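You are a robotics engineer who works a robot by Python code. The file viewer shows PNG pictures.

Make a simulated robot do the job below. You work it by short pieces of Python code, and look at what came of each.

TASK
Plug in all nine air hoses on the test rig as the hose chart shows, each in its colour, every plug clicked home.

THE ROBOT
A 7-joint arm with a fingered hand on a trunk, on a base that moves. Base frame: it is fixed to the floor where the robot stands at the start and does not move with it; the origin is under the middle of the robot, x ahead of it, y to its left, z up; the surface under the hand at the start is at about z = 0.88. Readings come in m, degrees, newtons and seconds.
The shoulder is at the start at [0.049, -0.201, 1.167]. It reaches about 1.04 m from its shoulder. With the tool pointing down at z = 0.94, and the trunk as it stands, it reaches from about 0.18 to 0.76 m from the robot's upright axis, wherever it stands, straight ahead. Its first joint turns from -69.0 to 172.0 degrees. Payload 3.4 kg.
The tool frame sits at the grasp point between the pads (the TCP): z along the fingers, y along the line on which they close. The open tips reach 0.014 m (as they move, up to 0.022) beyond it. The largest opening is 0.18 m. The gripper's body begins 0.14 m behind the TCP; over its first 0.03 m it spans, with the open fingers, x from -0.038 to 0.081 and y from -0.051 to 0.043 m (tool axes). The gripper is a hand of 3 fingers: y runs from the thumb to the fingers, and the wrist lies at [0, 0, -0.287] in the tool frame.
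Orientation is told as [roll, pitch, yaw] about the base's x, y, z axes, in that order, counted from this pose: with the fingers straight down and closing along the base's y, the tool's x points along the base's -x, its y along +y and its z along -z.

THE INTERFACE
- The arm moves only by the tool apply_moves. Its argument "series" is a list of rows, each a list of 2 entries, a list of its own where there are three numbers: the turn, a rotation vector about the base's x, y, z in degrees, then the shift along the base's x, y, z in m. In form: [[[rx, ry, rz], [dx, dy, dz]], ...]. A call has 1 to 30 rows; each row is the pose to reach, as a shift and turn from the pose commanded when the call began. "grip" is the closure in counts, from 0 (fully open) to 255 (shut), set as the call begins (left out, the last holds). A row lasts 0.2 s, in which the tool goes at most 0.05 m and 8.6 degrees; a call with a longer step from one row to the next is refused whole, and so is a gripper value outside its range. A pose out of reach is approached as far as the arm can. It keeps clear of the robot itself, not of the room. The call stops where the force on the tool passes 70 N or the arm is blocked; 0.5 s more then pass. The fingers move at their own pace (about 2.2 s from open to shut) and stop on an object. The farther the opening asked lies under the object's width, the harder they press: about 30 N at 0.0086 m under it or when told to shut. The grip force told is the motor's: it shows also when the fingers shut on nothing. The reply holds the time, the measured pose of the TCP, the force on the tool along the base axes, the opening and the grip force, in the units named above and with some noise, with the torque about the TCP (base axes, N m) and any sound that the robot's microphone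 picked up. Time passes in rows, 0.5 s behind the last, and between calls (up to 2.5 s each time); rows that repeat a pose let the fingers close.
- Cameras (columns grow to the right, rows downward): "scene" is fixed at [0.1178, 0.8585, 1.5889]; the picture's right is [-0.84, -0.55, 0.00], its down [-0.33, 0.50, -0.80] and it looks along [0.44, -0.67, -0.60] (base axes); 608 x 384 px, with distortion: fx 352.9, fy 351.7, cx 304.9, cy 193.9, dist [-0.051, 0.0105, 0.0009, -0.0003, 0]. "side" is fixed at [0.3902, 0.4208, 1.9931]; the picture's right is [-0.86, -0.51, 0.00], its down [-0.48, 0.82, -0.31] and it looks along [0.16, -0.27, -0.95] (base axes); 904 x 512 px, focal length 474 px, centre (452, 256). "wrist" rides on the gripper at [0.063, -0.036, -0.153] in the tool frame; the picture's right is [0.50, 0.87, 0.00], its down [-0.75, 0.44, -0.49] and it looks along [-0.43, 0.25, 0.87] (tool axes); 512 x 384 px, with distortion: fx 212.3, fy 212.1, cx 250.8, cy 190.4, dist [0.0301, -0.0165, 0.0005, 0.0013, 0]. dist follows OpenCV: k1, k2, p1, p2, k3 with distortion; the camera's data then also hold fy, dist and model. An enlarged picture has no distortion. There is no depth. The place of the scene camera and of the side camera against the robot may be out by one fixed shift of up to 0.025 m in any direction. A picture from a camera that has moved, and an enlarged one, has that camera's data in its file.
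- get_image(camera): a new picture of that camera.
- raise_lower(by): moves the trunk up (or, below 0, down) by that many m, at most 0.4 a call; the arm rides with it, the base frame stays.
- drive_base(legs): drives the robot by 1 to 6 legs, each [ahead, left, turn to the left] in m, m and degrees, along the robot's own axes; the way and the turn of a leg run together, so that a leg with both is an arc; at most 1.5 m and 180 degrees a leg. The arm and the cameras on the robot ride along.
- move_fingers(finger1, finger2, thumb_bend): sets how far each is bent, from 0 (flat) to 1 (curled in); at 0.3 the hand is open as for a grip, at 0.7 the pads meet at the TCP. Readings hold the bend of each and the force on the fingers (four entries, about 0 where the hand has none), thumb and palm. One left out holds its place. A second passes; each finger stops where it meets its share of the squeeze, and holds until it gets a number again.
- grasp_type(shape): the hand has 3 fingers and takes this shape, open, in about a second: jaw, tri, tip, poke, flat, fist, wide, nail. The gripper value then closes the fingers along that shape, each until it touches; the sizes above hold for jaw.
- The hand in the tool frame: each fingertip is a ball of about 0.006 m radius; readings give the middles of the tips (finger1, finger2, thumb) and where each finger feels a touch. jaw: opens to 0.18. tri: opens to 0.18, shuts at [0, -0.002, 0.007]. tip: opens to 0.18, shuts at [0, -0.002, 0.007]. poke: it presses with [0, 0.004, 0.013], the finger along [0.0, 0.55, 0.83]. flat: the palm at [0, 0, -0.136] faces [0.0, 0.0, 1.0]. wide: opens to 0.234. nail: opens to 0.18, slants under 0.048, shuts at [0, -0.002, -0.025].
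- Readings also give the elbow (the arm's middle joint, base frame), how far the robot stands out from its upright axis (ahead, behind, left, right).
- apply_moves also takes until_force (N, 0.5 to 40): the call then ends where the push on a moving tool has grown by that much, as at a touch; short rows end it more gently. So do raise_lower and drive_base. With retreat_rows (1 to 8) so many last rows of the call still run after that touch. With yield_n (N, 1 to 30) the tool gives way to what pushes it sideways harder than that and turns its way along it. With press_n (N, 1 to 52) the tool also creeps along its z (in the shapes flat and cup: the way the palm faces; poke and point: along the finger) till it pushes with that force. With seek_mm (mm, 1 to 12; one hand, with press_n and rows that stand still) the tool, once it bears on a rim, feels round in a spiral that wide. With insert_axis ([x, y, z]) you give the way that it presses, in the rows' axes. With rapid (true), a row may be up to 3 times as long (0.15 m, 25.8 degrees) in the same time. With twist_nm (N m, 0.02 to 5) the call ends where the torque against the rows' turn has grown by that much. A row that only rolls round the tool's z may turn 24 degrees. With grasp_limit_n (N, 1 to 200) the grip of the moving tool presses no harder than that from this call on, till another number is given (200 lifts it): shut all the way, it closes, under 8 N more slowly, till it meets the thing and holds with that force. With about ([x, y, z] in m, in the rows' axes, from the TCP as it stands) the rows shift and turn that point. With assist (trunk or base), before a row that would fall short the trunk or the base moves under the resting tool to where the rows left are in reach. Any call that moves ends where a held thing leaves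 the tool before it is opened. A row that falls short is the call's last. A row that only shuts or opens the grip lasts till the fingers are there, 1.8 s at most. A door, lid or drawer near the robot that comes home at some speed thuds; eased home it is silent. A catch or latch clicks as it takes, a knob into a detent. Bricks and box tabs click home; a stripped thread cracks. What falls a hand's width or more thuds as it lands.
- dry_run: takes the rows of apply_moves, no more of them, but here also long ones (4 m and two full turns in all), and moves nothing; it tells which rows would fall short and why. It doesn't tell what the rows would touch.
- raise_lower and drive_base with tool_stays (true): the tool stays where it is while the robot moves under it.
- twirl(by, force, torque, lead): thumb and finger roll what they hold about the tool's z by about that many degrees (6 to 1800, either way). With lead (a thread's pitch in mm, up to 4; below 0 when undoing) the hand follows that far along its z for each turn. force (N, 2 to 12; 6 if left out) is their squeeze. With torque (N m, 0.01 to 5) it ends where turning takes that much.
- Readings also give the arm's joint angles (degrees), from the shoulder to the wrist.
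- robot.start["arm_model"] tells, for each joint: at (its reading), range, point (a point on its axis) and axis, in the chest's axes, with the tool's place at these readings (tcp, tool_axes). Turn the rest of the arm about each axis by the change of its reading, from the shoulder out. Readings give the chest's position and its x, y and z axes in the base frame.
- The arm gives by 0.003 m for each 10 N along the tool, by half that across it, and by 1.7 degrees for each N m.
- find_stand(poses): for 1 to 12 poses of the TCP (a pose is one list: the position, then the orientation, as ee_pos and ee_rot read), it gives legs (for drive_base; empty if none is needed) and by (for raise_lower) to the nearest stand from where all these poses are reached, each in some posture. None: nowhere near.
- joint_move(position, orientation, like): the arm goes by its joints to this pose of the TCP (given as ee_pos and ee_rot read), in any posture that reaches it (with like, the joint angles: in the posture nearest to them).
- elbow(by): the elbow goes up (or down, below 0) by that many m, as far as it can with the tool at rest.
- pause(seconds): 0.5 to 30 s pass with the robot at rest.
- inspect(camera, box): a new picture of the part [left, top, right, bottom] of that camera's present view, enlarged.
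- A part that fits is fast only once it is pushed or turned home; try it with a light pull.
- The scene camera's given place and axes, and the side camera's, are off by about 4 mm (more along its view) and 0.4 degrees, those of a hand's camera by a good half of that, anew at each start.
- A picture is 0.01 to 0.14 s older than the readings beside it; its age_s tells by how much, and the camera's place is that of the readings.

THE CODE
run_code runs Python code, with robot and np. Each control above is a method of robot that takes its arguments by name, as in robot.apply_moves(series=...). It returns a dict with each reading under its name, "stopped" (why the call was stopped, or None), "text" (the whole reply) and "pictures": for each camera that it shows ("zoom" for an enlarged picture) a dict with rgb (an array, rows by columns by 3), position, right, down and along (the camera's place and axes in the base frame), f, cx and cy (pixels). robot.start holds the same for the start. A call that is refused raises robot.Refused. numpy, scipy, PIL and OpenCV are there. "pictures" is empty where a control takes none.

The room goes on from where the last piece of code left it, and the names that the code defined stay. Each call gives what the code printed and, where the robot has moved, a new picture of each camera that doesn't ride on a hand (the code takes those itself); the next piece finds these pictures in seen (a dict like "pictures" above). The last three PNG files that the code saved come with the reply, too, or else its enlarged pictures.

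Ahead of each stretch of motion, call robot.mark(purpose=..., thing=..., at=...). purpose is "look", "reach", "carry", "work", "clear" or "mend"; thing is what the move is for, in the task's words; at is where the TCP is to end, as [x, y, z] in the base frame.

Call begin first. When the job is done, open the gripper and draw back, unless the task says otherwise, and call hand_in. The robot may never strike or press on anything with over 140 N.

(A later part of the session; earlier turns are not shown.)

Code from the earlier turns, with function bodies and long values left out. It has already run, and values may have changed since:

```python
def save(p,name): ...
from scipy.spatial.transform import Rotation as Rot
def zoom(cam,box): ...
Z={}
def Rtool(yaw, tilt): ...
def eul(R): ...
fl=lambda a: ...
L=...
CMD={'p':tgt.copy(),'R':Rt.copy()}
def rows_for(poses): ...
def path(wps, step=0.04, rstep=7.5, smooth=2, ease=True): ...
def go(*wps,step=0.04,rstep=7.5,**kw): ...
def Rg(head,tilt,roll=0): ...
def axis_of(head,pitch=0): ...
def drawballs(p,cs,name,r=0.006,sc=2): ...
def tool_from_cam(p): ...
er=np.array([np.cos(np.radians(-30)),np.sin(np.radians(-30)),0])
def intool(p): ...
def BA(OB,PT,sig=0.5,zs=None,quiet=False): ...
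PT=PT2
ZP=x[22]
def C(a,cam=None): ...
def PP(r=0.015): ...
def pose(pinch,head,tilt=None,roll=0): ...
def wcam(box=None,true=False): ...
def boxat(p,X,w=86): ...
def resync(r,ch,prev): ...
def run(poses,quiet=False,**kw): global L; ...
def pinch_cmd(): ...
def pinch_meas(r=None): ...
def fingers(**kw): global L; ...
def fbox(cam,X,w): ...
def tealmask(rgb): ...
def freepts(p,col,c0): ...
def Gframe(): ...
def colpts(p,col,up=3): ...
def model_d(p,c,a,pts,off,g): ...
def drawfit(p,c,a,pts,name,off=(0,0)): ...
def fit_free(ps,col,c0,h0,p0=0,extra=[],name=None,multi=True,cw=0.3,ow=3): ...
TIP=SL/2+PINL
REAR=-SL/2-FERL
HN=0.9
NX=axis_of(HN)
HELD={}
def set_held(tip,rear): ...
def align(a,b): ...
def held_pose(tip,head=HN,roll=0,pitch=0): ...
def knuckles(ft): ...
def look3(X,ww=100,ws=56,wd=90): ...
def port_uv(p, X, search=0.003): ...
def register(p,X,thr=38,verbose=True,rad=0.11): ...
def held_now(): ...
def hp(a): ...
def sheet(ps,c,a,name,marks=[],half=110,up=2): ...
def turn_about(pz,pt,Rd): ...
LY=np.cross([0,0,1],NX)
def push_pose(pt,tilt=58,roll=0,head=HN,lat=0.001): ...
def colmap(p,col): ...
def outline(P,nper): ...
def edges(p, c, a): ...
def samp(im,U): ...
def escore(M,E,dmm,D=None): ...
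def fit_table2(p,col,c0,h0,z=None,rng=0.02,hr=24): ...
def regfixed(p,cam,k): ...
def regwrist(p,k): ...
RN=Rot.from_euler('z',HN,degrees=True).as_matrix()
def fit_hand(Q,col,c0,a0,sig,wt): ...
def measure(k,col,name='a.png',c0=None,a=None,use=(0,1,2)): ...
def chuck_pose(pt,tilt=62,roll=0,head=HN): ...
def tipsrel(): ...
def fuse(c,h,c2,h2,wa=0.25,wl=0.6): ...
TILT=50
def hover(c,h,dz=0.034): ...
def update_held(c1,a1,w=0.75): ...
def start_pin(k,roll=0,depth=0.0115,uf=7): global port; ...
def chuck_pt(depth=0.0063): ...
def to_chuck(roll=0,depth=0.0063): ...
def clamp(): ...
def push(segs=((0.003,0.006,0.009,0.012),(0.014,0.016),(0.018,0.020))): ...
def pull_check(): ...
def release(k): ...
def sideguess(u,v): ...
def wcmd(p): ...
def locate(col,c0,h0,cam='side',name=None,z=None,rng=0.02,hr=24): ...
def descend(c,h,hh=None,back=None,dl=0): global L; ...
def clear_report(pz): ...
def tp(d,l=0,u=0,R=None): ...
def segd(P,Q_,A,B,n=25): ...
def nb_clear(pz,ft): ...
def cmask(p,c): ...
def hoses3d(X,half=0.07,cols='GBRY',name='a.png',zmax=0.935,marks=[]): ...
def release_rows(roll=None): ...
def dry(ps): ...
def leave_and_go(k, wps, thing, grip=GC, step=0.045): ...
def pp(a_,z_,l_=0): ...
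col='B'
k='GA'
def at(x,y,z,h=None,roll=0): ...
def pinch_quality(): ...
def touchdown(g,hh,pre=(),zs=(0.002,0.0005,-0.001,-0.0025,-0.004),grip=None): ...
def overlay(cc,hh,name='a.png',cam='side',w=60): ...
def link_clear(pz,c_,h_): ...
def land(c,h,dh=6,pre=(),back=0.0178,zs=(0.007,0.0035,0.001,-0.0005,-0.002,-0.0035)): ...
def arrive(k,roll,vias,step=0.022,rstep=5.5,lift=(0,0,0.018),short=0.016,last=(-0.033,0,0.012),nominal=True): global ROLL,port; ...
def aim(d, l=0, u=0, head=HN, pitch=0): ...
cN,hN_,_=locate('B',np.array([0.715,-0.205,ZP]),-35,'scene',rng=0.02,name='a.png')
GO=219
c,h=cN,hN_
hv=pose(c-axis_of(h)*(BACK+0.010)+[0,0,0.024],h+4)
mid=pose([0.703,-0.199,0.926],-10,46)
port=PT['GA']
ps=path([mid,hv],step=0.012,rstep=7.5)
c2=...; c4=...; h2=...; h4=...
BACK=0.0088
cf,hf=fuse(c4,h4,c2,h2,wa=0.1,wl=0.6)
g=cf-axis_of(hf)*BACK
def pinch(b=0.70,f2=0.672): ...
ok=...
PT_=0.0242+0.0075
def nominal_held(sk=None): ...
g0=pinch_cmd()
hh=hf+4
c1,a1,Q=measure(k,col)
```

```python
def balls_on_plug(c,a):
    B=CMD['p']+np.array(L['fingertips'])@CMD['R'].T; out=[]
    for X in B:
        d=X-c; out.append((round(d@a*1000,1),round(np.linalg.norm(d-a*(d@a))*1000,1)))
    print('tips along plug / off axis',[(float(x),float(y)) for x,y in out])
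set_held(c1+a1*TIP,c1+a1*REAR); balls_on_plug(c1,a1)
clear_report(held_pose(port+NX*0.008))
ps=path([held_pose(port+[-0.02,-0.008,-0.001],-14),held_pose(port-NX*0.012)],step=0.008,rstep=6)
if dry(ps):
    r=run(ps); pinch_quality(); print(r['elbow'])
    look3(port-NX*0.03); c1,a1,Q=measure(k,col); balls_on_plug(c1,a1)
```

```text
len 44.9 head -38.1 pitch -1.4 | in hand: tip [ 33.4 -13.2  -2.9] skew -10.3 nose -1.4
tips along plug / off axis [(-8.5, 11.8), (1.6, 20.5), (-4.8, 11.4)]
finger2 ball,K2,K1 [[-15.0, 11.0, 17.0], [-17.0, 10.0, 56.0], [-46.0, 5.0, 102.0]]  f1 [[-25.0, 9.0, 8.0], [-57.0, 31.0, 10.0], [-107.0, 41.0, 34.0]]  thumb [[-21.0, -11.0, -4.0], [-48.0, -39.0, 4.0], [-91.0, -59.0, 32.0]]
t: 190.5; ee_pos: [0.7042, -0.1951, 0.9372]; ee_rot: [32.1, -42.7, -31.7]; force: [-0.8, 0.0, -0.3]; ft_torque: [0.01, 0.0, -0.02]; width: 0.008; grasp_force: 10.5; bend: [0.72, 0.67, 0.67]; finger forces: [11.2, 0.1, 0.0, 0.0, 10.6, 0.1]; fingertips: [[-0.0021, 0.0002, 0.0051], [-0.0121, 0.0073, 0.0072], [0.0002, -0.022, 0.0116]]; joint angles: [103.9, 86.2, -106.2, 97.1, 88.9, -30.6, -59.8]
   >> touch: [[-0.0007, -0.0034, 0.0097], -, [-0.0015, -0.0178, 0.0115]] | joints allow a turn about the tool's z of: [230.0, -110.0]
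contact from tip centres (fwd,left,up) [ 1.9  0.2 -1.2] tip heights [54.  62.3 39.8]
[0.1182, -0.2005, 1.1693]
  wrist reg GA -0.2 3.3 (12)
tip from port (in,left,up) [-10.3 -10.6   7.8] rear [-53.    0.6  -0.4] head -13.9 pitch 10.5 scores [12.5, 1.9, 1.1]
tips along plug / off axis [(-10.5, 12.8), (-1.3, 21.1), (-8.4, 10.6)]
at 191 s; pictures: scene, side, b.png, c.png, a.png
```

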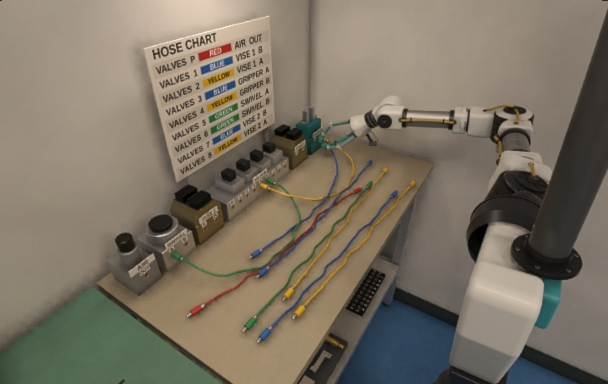

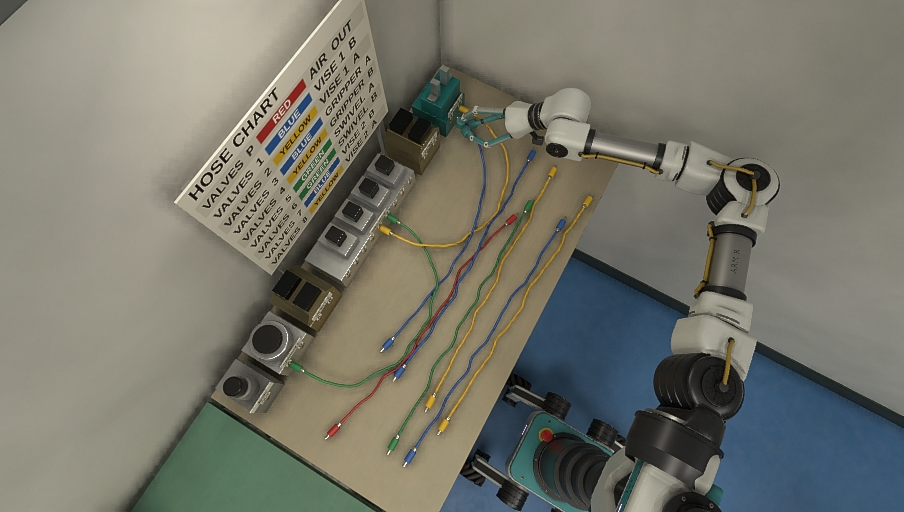

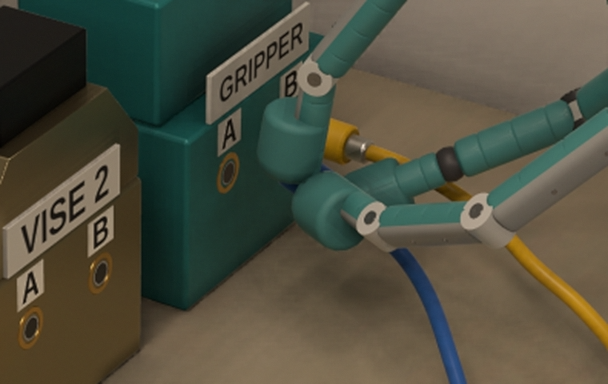

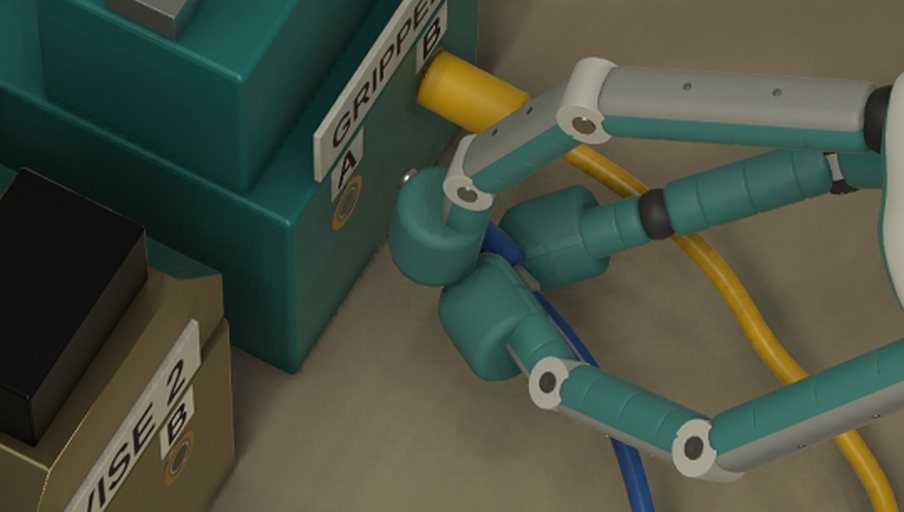

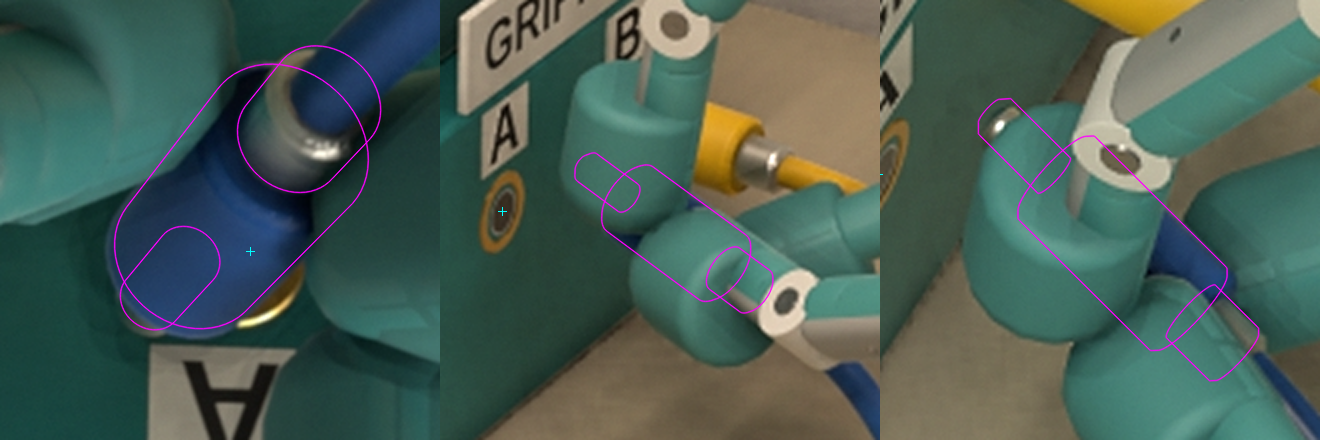

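```python
set_held(c1+a1*TIP,c1+a1*REAR)
def pinch_incl(pz):
    ft=np.array(L['fingertips']); d=pz[1]@(ft[0]-ft[2]); return np.degrees(np.arctan2(d[2],d@LY))
for ro in (0,-35,-50,-65):
    pz=held_pose(port+NX*0.007,roll=ro); print(ro,'pinch line %.0f'%pinch_incl(pz),'cam',np.round((pz[0]+pz[1]@np.array([0.063,-0.036,-0.153])-port)@RN*1000),'wrist',np.round((pz[0]+pz[1]@np.array([0,0,-0.287])-port)@RN*1000)); clear_report(pz)
    print(dry([held_pose(port-NX*0.01,roll=ro)]))
print(PT['GA'],PT['V2B'])
```

```text
len 44.9 head -13.9 pitch 10.5 | in hand: tip [ 33.3 -24.    4.9] skew -25.0 nose 9.3
0 pinch line 38 cam [-172.  -59.   80.] wrist [-199.  -77.  229.]
finger2 ball,K2,K1 [[-18.0, 14.0, 15.0], [-14.0, 15.0, 54.0], [-32.0, 5.0, 103.0]]  f1 [[-28.0, 9.0, 9.0], [-64.0, 23.0, 16.0], [-111.0, 22.0, 49.0]]  thumb [[-26.0, -9.0, -5.0], [-42.0, -43.0, 8.0], [-72.0, -71.0, 42.0]]
True
-35 pinch line 3 cam [-172.   -2.   99.] wrist [-199.   68.  232.]
finger2 ball,K2,K1 [[-18.0, 21.0, 4.0], [-14.0, 43.0, 36.0], [-32.0, 63.0, 82.0]]  f1 [[-28.0, 13.0, 2.0], [-64.0, 28.0, -0.0], [-111.0, 46.0, 27.0]]  thumb [[-26.0, -11.0, 1.0], [-42.0, -30.0, 31.0], [-72.0, -34.0, 75.0]]
True
-50 pinch line -12 cam [-172.   24.   97.] wrist [-199.  126.  206.]
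finger2 ball,K2,K1 [[-18.0, 21.0, -1.0], [-14.0, 51.0, 23.0], [-32.0, 82.0, 63.0]]  f1 [[-28.0, 13.0, -1.0], [-64.0, 27.0, -7.0], [-111.0, 52.0, 15.0]]  thumb [[-26.0, -10.0, 4.0], [-42.0, -21.0, 38.0], [-72.0, -13.0, 81.0]]
True
-65 pinch line -27 cam [-172.   48.   87.] wrist [-199.  175.  167.]
finger2 ball,K2,K1 [[-18.0, 20.0, -7.0], [-14.0, 55.0, 9.0], [-32.0, 96.0, 39.0]]  f1 [[-28.0, 12.0, -4.0], [-64.0, 24.0, -14.0], [-111.0, 54.0, 1.0]]  thumb [[-26.0, -9.0, 6.0], [-42.0, -11.0, 42.0], [-72.0, 9.0, 82.0]]
True
[ 0.7544 -0.2     0.9251] [ 0.7531 -0.1147  0.925 ]
at 191 s; pictures: scene, side
```

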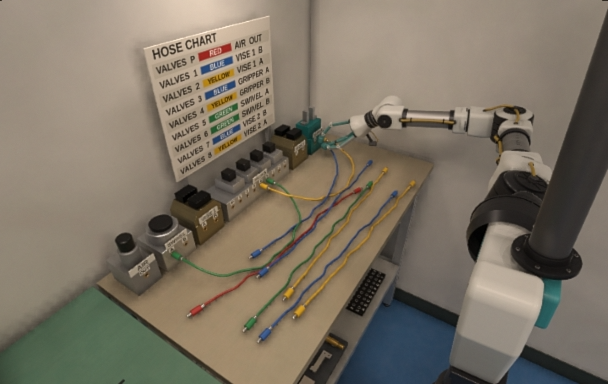

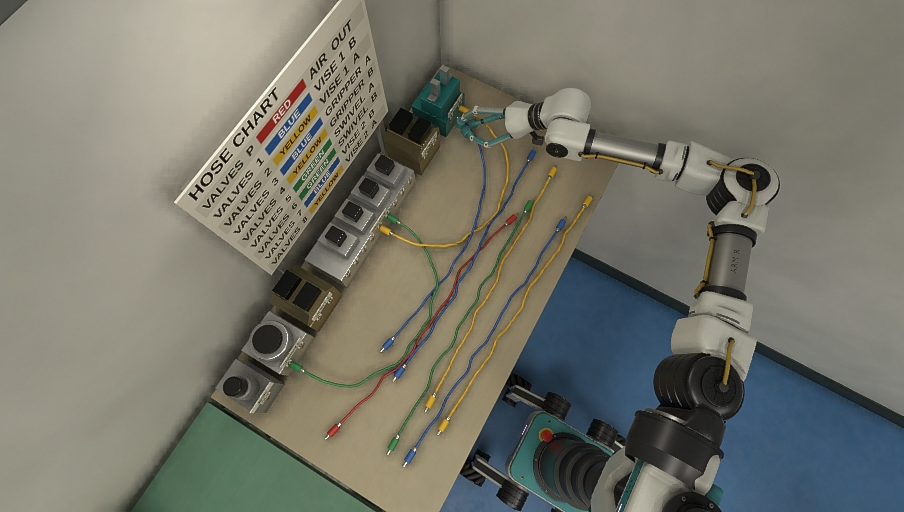

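```python
ROLL=-52
ps=path([held_pose(port+[-0.012,-0.007,0.005],-10,-30,7),held_pose(port-NX*0.009,HN,ROLL,0)],step=0.008,rstep=7)
if dry(ps):
    r=run(ps); pinch_quality(); print(r['elbow'])
    look3(port-NX*0.03); c1,a1,Q=measure(k,col); balls_on_plug(c1,a1)
```

```text
t: 193.5; ee_pos: [0.7048, -0.1863, 0.9259]; ee_rot: [-36.4, -29.8, 21.6]; force: [-0.8, 0.1, 0.1]; ft_torque: [0.01, 0.02, -0.01]; width: 0.0104; grasp_force: 9.3; bend: [0.78, 0.67, 0.68]; finger forces: [9.1, 0.1, 0.0, 0.0, 9.6, 0.0]; fingertips: [[-0.0171, -0.01, -0.0037], [-0.0121, 0.0073, 0.0072], [0.0, -0.0206, 0.012]]; joint angles: [104.4, 74.9, -113.9, 106.2, 40.1, -62.3, -51.8]
   >> touch: [[-0.0118, -0.0106, 0.0007], -, [-0.0031, -0.0193, 0.008]] | joints allow a turn about the tool's z of: [230.0, -120.0]
contact from tip centres (fwd,left,up) [-0.3  0.9 -0.7] tip heights [60.6 41.6 46.6]
[0.1852, -0.1849, 1.1804]
  wrist reg GA -1.8 1.9 (25)
tip from port (in,left,up) [-5.3 -5.4  7.7] rear [-49.9  -3.8   3.4] head -1.1 pitch 5.5 scores [6.5, 5.6, 15.0]
tips along plug / off axis [(-6.6, 20.7), (-6.7, 26.2), (-11.8, 4.6)]
at 193 s; pictures: scene, side, b.png, c.png, a.png
```

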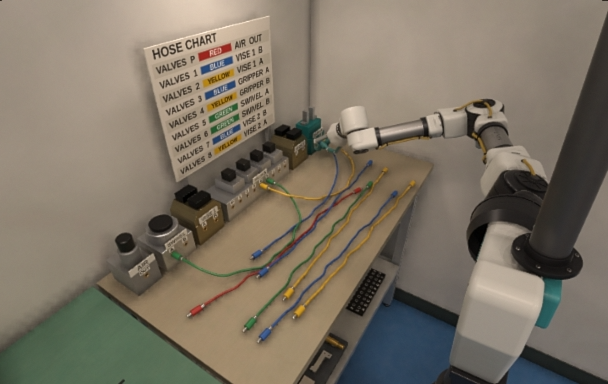

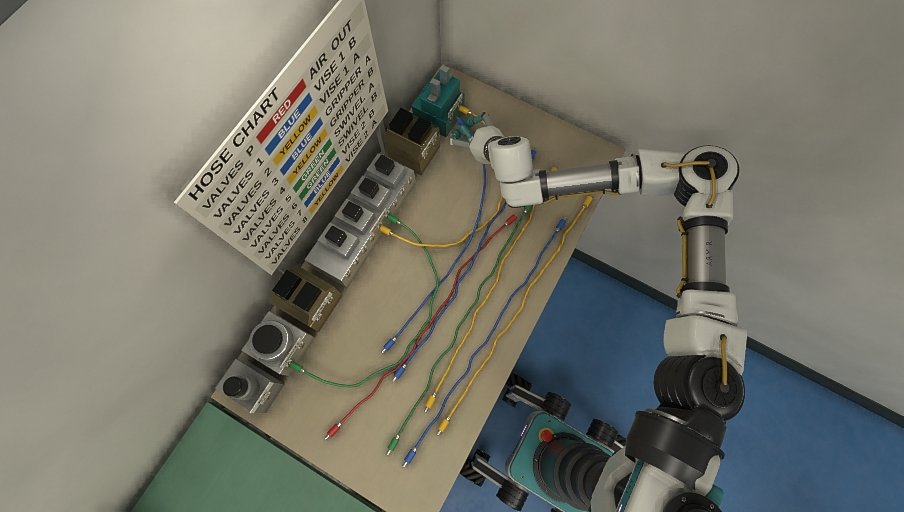

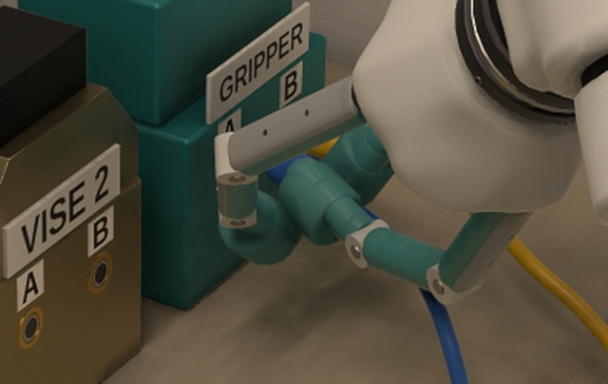

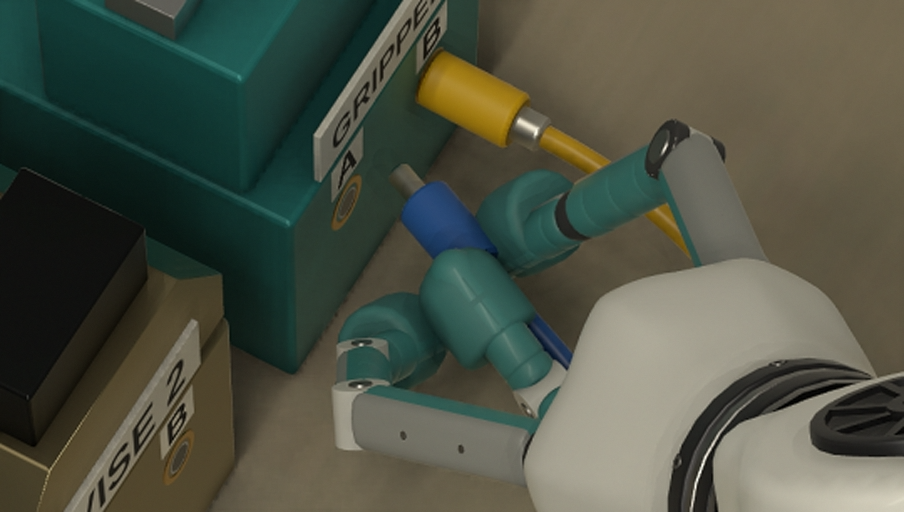

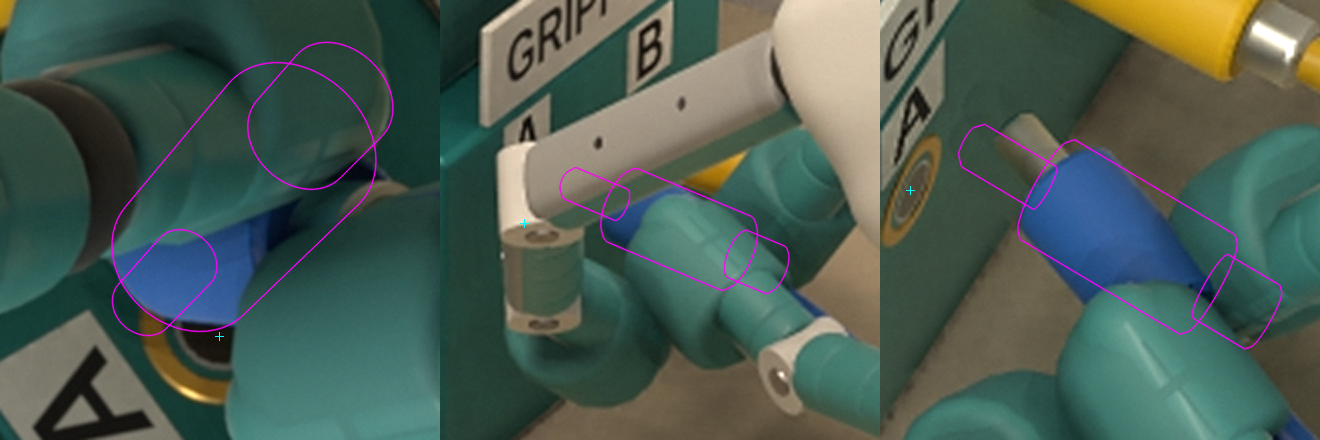

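```python
Z['wN']=wcam(boxat(C(wcam()),port-NX*0.04,170)); save(Z['wN'],'a.png')
o=hoses3d(port+np.array([-0.06,0.01,0]),half=0.06,cols='B',name='b.png',zmax=0.96)
save(zoom('scene',fbox('scene',port-NX*0.035,30)),'c.png')
```

```text
at 193 s; pictures: a.png, b.png, c.png
```

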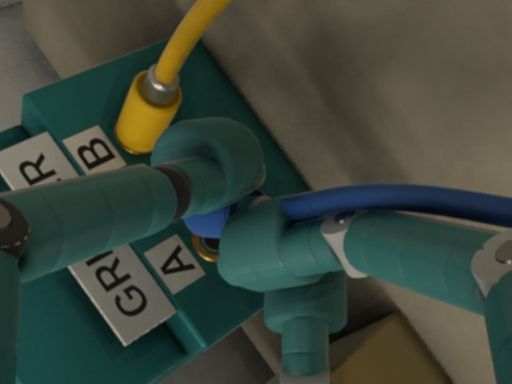

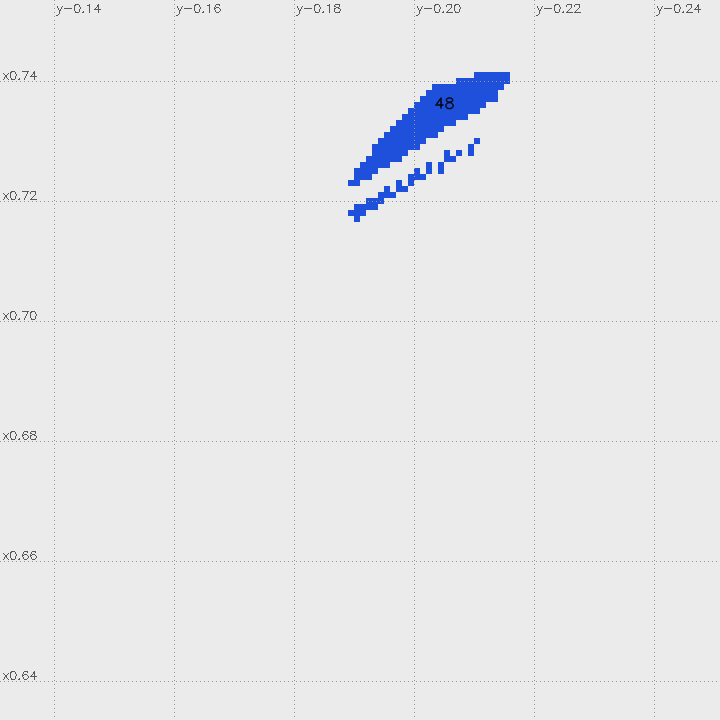

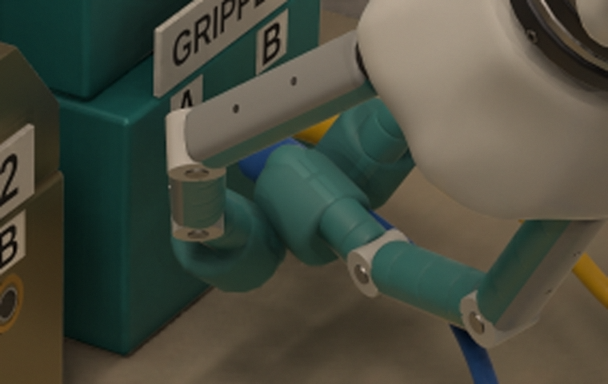

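```python
def contact_mid():
    ft=np.array(L['fingertips']); t=L.get('touch'); m=(ft[0]+ft[2])/2
    try: m=(m+(np.array(t[0],float)+np.array(t[2],float))/2)/2
    except Exception: pass
    return CMD['p']+CMD['R']@m
def measure_multi(k,col,hs=(-15,0),ps_=(0,15,30),name='a.png',fw=(0.008,)):
    qw,ok=regwrist(C('wN'),k); Q=[qw,regfixed(C('scN'),'scene',k),regfixed(C('sdN'),'side',k)]; sig=[0.3 if ok else 1.0,0.35,0.35]; wt=[1.5,1,1.5]
    m=contact_mid(); out=[]
    for h_ in hs:
        for p_ in ps_:
            for f_ in fw:
                a=axis_of(h_,p_); c,a,sc=fit_hand(Q,col,m+a*f_,a,sig,wt); d=m-c; off=np.linalg.norm(d-a*(d@a))*1000
                out.append((np.dot(sc,wt)-max(0,off-1.5)**2,c,a,sc,off))
    out.sort(key=lambda o:-o[0])
    for s_,c,a,sc,off in out[:4]: print('%.1f'%s_,'tip',np.round((c+a*TIP-PT[k])@RN*1000,1),'rear',np.round((c+a*REAR-PT[k])@RN*1000,1),'head %.1f pitch %.1f'%hp(a),sc,'off %.1f'%off)
    _,c,a,sc,off=out[0]; sheet(Q,c,a,name,[PT[k]]); return c,a,Q
look3(port-NX*0.03)
print((contact_mid()-port)@RN*1000); tipsrel()
c1,a1,Q=measure_multi(k,col,hs=(-20,-8),ps_=(0,12,25)); balls_on_plug(c1,a1)
```

```text
[-39.2519   1.7183   9.7392]
tips [[-37.6, 12.7, 17.1], [-35.4, 21.5, -1.9], [-42.2, -8.1, 3.1]] lag [-1.   0.5 -0.1]
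  wrist reg GA -1.8 1.9 (23)
57.3 tip [ -7.9 -10.7   6.1] rear [-48.9   7.5   6.8] head -23.1 pitch -0.9 [6.2, 4.0, 31.8] off 3.4
48.2 tip [-9.4 -7.  13.7] rear [-50.8   9.9   9.7] head -21.3 pitch 5.2 [1.2, 0.1, 33.3] off 3.4
48.1 tip [-9.4 -7.  13.6] rear [-50.9   9.9   9.9] head -21.2 pitch 4.7 [1.2, 0.1, 33.3] off 3.4
38.9 tip [-7.1 -9.8  8.5] rear [-49.    5.1   2.1] head -18.7 pitch 8.2 [5.6, 3.9, 31.8] off 6.1
tips along plug / off axis [(-11.5, 14.1), (-12.8, 20.1), (-7.0, 12.1)]
at 193 s; pictures: b.png, c.png, a.png
```

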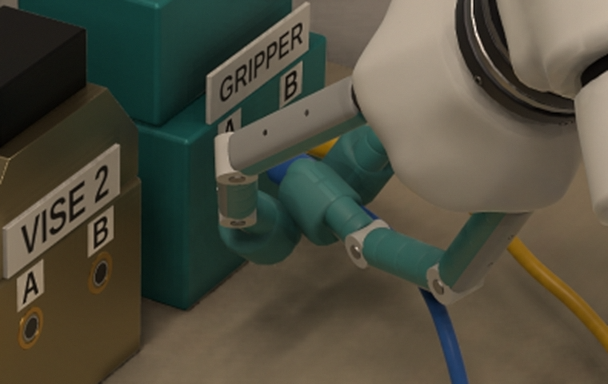

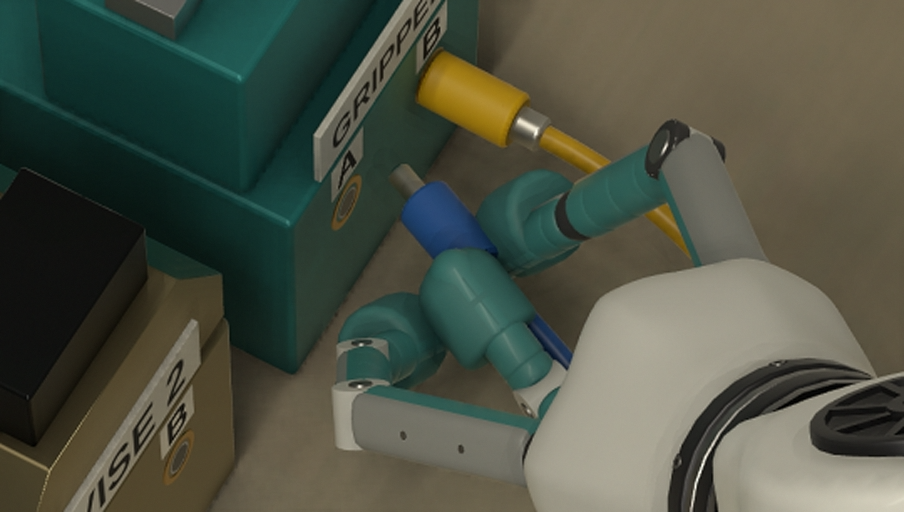

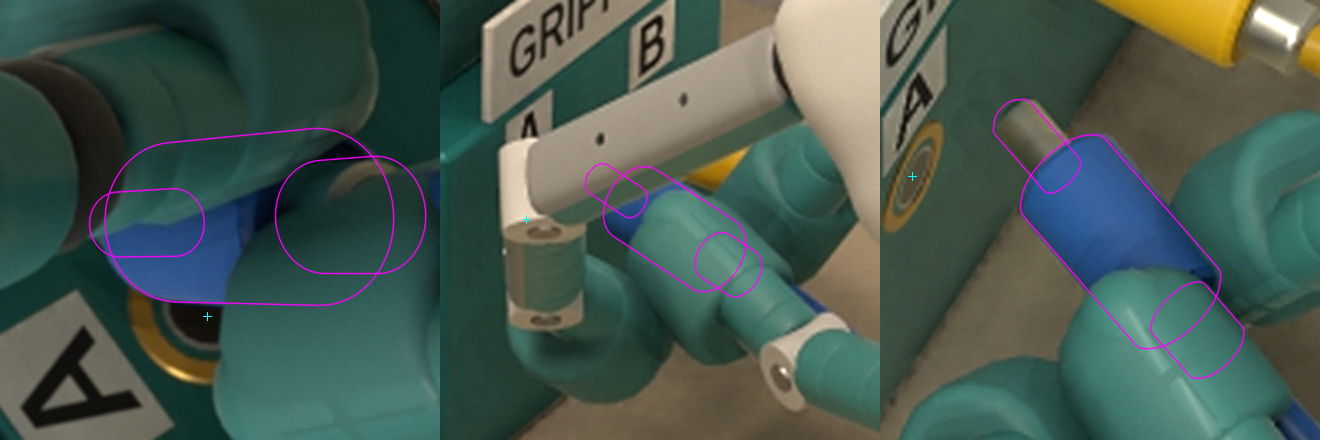

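```python
set_held(c1+a1*TIP,c1+a1*REAR)
R_=CMD['R'].copy()
def tp(d,l=0,u=0,R=None):
    R=R_ if R is None else R
    return (port+NX*d+LY*l+np.array([0,0,u])-R@HELD['tip'],R)
robot.mark(purpose='work',thing='blue hose plug into GRIPPER A',at=fl(tp(0.007,-0.012)[0]))
r=go(tp(-0.004,0.0012,0),step=0.005); pinch_quality(); tipsrel()
look3(port-NX*0.025,ws=40,wd=70)
tip,a=held_now()
c1,a1,Q=measure_multi(k,col,hs=(-23,),ps_=(-5,3,10),fw=(0.009,)); balls_on_plug(c1,a1)
```

```text
len 44.9 head -23.1 pitch -0.9 | in hand: tip [ 30.3 -35.   -0. ] skew -38.3 nose -10.8
t: 194.9; ee_pos: [0.7085, -0.1728, 0.918]; ee_rot: [-36.5, -29.9, 21.6]; force: [0.5, 0.5, -0.3]; ft_torque: [0.04, 0.03, -0.02]; width: 0.0103; grasp_force: 9.8; bend: [0.78, 0.67, 0.68]; finger forces: [9.4, 0.0, 0.0, 0.0, 9.6, 0.0]; fingertips: [[-0.0171, -0.01, -0.0037], [-0.0121, 0.0073, 0.0072], [0.0, -0.0206, 0.012]]; joint angles: [103.3, 73.6, -113.9, 106.3, 39.0, -62.8, -49.7]
   >> touch: [[-0.011, -0.0119, 0.0003], -, [-0.0025, -0.0193, 0.0072]] | joints allow a turn about the tool's z of: [230.0, -130.0]
contact from tip centres (fwd,left,up) [-1.4  0.6 -1.1] tip heights [52.8 33.8 38.8]
tips [[-33.7, 26.1, 9.2], [-31.5, 34.9, -9.8], [-38.3, 5.3, -4.8]] lag [-1.   2.  -1.9]
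  wrist reg GA -2.4 0.7 (15)
40.7 tip [-3.4  1.7  1.3] rear [-44.9  18.6  -2. ] head -21.3 pitch 4.2 [3.7, 3.0, 30.7] off 5.2
40.6 tip [-3.4  1.2  0.5] rear [-44.7  18.6  -1.8] head -22.0 pitch 2.9 [3.7, 3.3, 30.6] off 5.3
39.5 tip [-3.4  1.6  1.3] rear [-44.9  18.6  -2.2] head -21.4 pitch 4.5 [3.6, 3.0, 30.7] off 5.4
tips along plug / off axis [(-10.5, 15.7), (-13.3, 19.8), (-7.9, 11.4)]
at 195 s; pictures: scene, side, b.png, c.png, a.png
```

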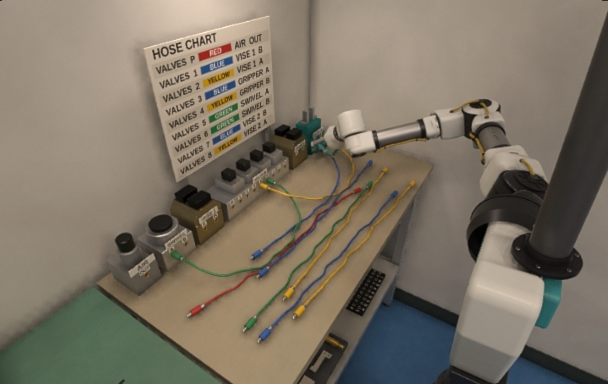

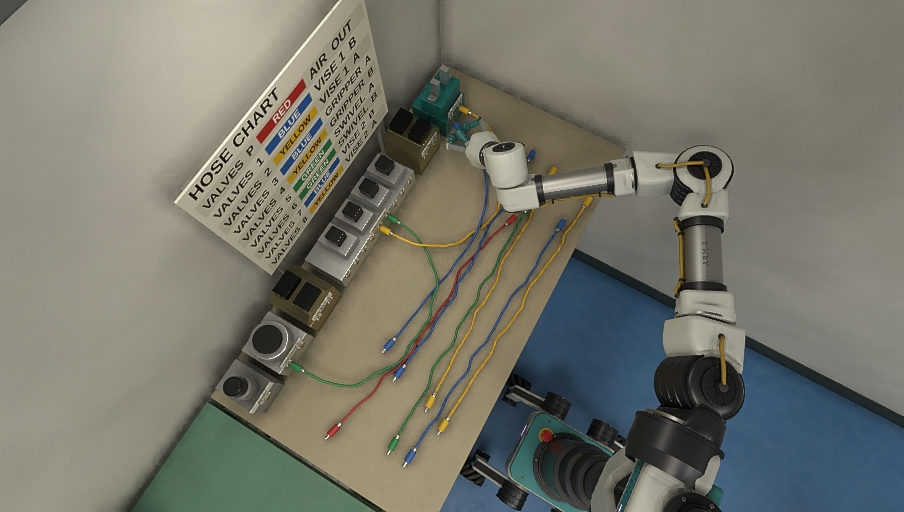

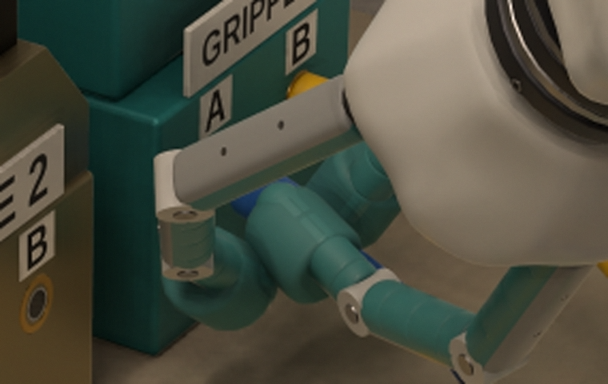

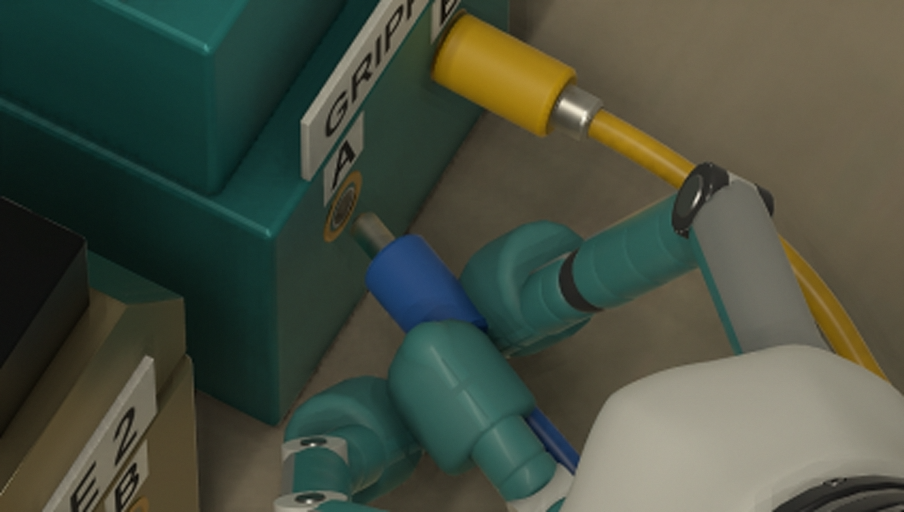

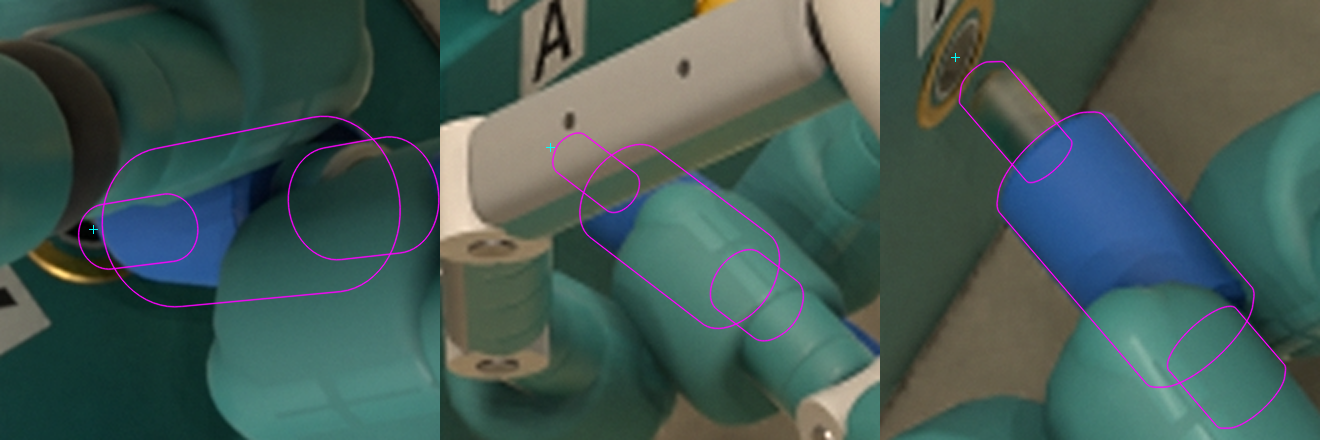

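```python
t_=port+RN@np.array([-0.0038,0.0014,0.0006]); set_held(t_,t_-axis_of(-22,3)*0.0449)
r=run([tp(-0.0015,0.0006),tp(0.0005,0),tp(0.0025,-0.0008),tp(0.0045,-0.0018)],until_force=3.5); pinch_quality(); tipsrel()
look3(port-NX*0.02,ws=40,wd=60)
```

```text
len 44.9 head -22.0 pitch 3.0 | in hand: tip [ 30.2 -35.3   0.5] skew -40.9 nose -7.6
t: 196.4; ee_pos: [0.7131, -0.1771, 0.9193]; ee_rot: [-36.5, -29.9, 21.5]; force: [-0.8, -0.7, -1.2]; ft_torque: [0.03, 0.0, -0.07]; width: 0.01; grasp_force: 9.8; bend: [0.78, 0.67, 0.68]; finger forces: [8.6, 0.0, 0.0, 0.1, 10.5, 0.0]; fingertips: [[-0.0169, -0.0117, -0.0047], [-0.0121, 0.0073, 0.0072], [0.0002, -0.0184, 0.0113]]; joint angles: [103.0, 72.9, -113.6, 105.0, 39.4, -62.3, -50.0]
   >> touch: [[-0.0083, -0.0103, -0.0012], -, [-0.0019, -0.0183, 0.0079]] | joints allow a turn about the tool's z of: [230.0, -130.0] | stopped in row 4: the force on the tool changed by as much as was asked; the commanded pose now lies on the row's line, as far along as the tool got
contact from tip centres (fwd,left,up) [-1.5  2.3 -1.9] tip heights [55.5 35.1 39.3]
tips [[-29.9, 20.6, 12.0], [-27.0, 30.5, -8.5], [-34.4, 3.0, -4.3]] lag [-0.3 -1.1 -0. ]
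at 196 s; pictures: scene, side, a.png, b.png, c.png
```

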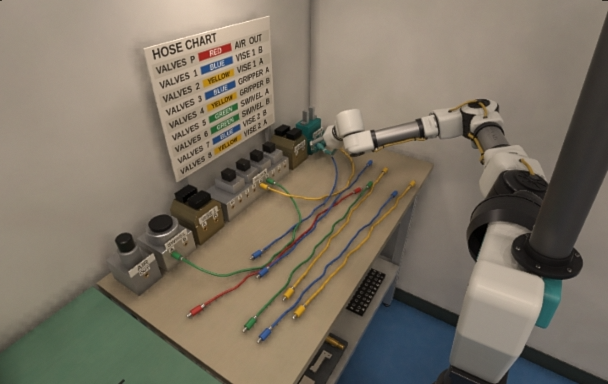

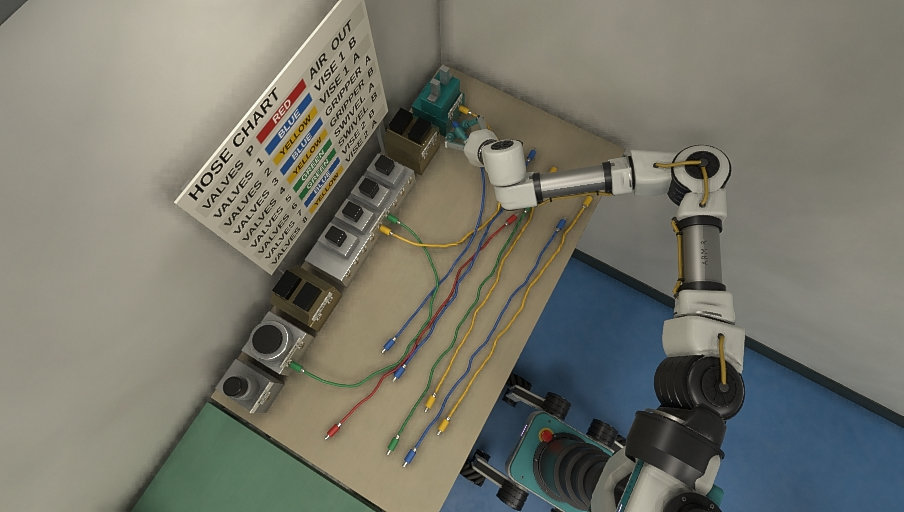

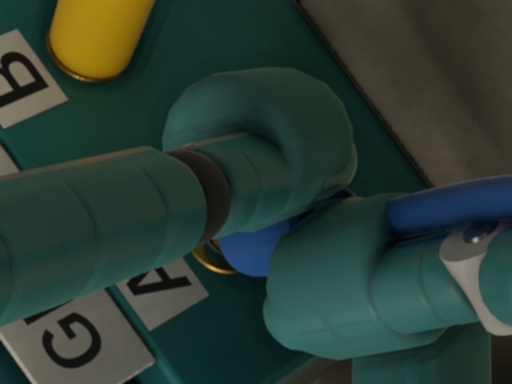

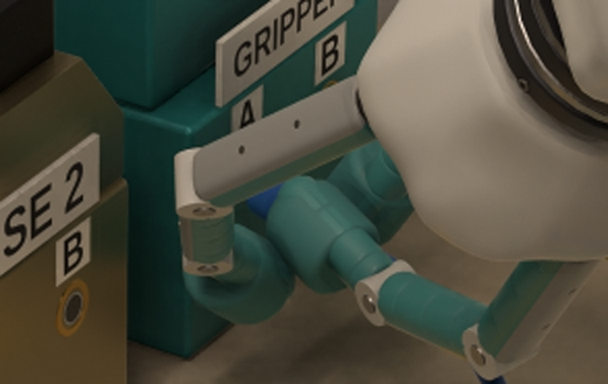

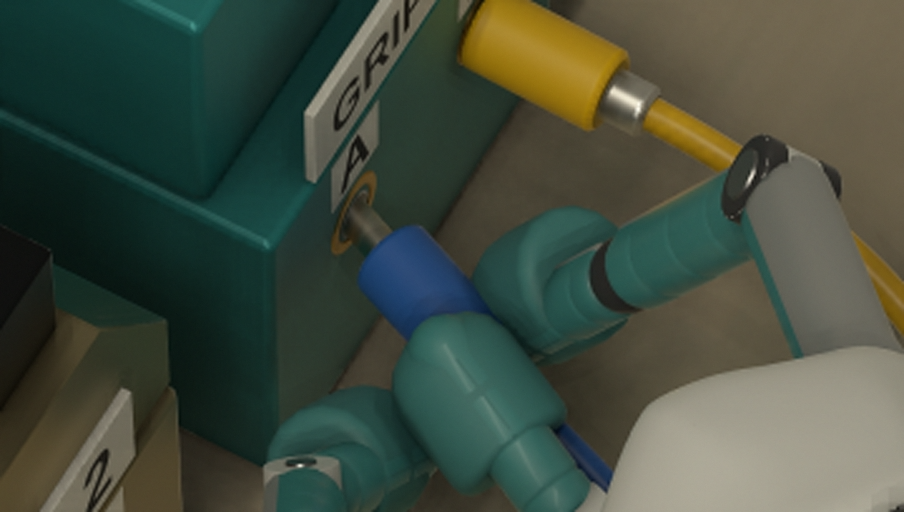

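```python
p0=(CMD['p'].copy(),CMD['R'].copy()); ps=[]
for ang,d in ((2,0.0015),(7,0.002),(12,0.0025),(17,0.003),(21,0.004),(22,0.0055)):
    q=turn_about(p0,port+NX*0.001,Rot.from_euler('z',ang,degrees=True).as_matrix()); ps.append((q[0]+axis_of(-22+ang)*d+[0,0,0.0008*ang/22],q[1]))
r=run(ps,until_force=7); pinch_quality(); tipsrel()
look3(port-NX*0.02,ws=40,wd=60)
c1,a1,Q=measure(k,col,c0=port+NX*(0.004-TIP),a=axis_of(-3,2))
```

```text
t: 198.0; ee_pos: [0.7126, -0.1887, 0.9171]; ee_rot: [-36.2, -29.5, 38.3]; force: [0.7, 0.5, 0.0]; ft_torque: [0.01, -0.01, 0.01]; width: 0.0001; grasp_force: 0.0; bend: [0.7, 0.67, 0.7]; finger forces: [0.0, 0.1, 0.0, 0.1, 0.0, 0.1]; fingertips: [[0.0056, 0.0041, 0.0079], [-0.0121, 0.0073, 0.0072], [0.0003, -0.0074, 0.0083]]; joint angles: [103.4, 79.6, -112.6, 103.9, 46.2, -46.9, -72.4]
   >> joints allow a turn about the tool's z of: [250.0, -100.0] | stopped in row 6: the held thing left the tool; the commanded pose is now the measured one
touch None
tips [[-41.3, 10.6, -18.4], [-30.3, 22.7, -10.8], [-34.3, 3.9, -10.1]] lag [0. 0. 0.]
  wrist reg GA -1.2 -1.0 (4)
tip from port (in,left,up) [ 6.8 -2.   3.5] rear [-37.4   3.   -2.5] head -5.6 pitch 7.6 scores [1.4, 0.4, 2.2]
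at 198 s; pictures: scene, side, b.png, c.png, a.png
```

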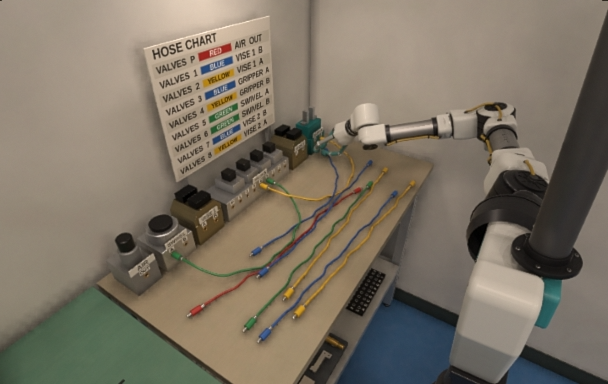

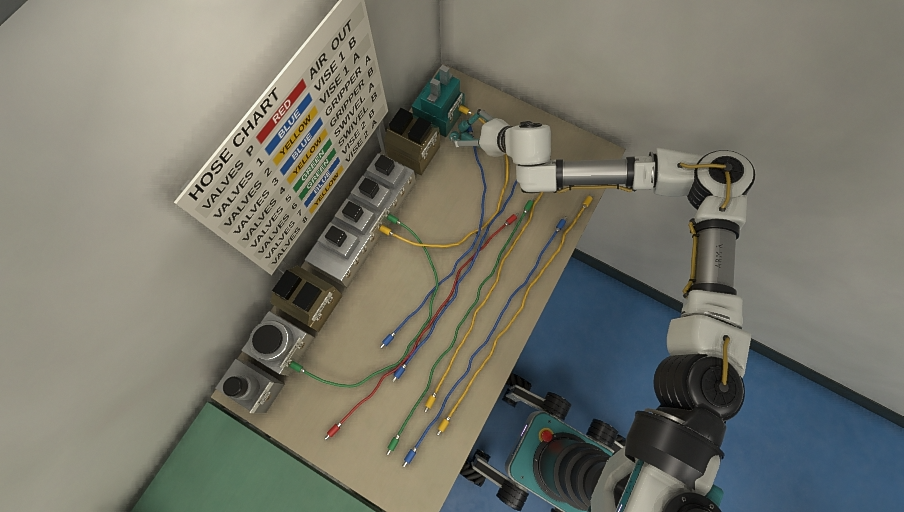

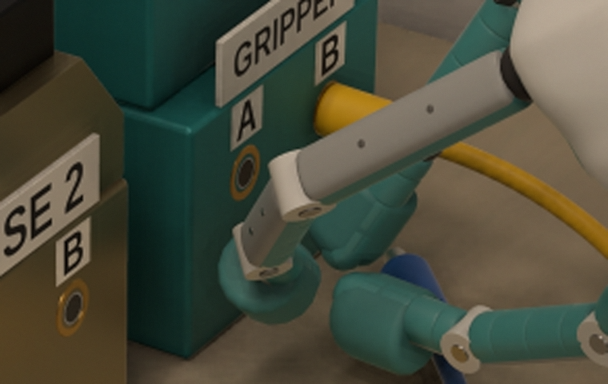

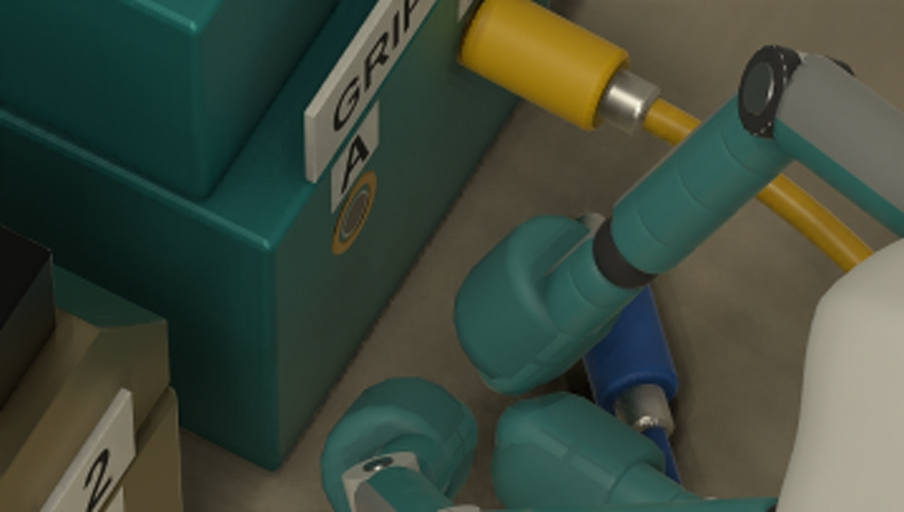

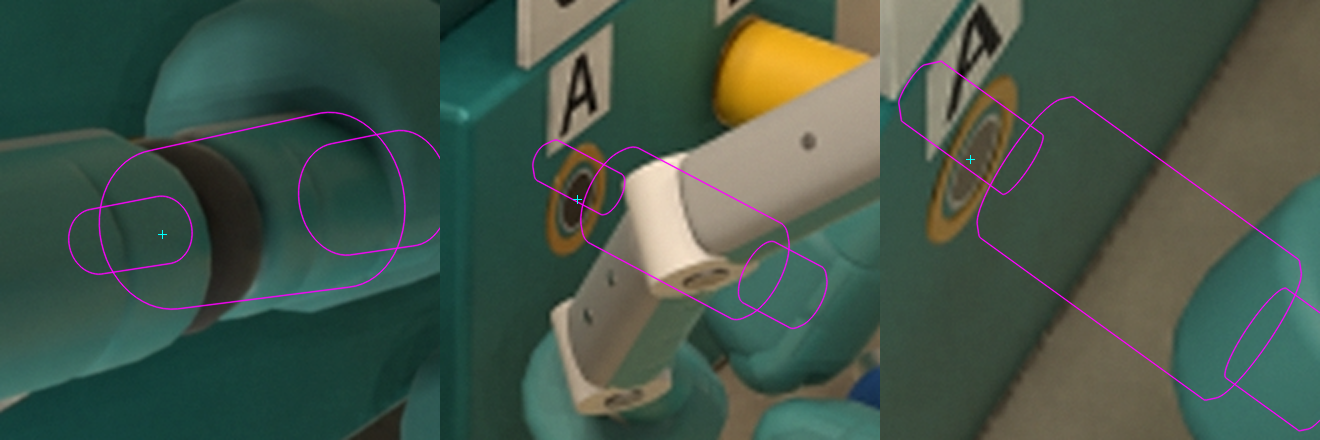

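```python
print(robot.start['arm_model'])
cN,hN_,_=locate('B',np.array([0.705,-0.215,ZP]),-50,'side',rng=0.02,name='a.png')
def Rj(head,tilt=12,roll=0):
    return Rot.from_euler('z',head,degrees=True).as_matrix()@Rot.from_euler('x',roll,degrees=True).as_matrix()@Rot.from_euler('y',-tilt,degrees=True).as_matrix()@Rtool(0,0)
JP=np.array([0,-0.004,0.007]); JB=0.0275
def jpose(pt,head,tilt=12,roll=0):
    R=Rj(head,tilt,roll); return (np.asarray(pt,float)-R@JP,R)
print(eul(Rj(0,0)),eul(Rj(0,12)),Rj(0,12)@np.array([0,0,1.]))
for nm,pz in (('pick',jpose(cN-axis_of(hN_)*JB,hN_)),('GA',jpose(PT['GA']-NX*0.040,HN)),('GA roll',jpose(PT['GA']-NX*0.040,HN,12,-10))):
    print(nm,robot.dry_run(series=rows_for([pz]))['text'])
```

```text
{'at': [117.4, 17.28, -72.87, 84.82, -69.61, 114.23, 165.14], 'range': [[-66.0, 170.0], [-23.0, 147.0], [-147.0, 147.0], [2.0, 144.0], [-164.0, 164.0], [-115.0, 115.0], [-172.0, 172.0]], 'point': [[0.0157, -0.1231, 0.0006], [0.0156, -0.1981, 0.0008], [0.1133, -0.2322, 0.0519], [0.3449, -0.2827, 0.1839], [0.3934, -0.1944, 0.2456], [0.3758, 0.0359, 0.3425], [0.3814, 0.0356, 0.2878]], 'axis': [[-0.0002, -1.0, 0.0025], [0.4634, -0.0023, -0.8862], [0.8461, -0.2962, 0.4432], [-0.5204, -0.2791, 0.807], [0.1912, 0.883, 0.4286], [-0.9614, 0.2565, -0.0996], [0.102, -0.004, -0.9948]], 'slides': [False, False, False, False, False, False, False], 'tcp': [0.405, 0.0347, 0.0568], 'tool_axes': [[-0.9948, 0.0, -0.102], [0.0004, 1.0, -0.004], [0.102, -0.004, -0.9948]]}
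side centre [ 0.7136 -0.2236  0.8878] d [ 8.6 -8.6] head -45.5 score 29.0
[0. 0. 0.] [  0. -12.   0.] [ 0.2079  0.     -0.9781]
pick every row is in reach
fingertips at the last pose, as now bent (base frame): [[0.696, -0.194, 0.886], [0.71, -0.204, 0.891], [0.691, -0.206, 0.887]]
GA every row is in reach
fingertips at the last pose, as now bent (base frame): [[0.709, -0.192, 0.923], [0.726, -0.189, 0.928], [0.715, -0.204, 0.925]]
GA roll every row is in reach
fingertips at the last pose, as now bent (base frame): [[0.709, -0.193, 0.922], [0.726, -0.189, 0.926], [0.715, -0.204, 0.925]]
at 198 s; pictures: scene, side, a.png
```

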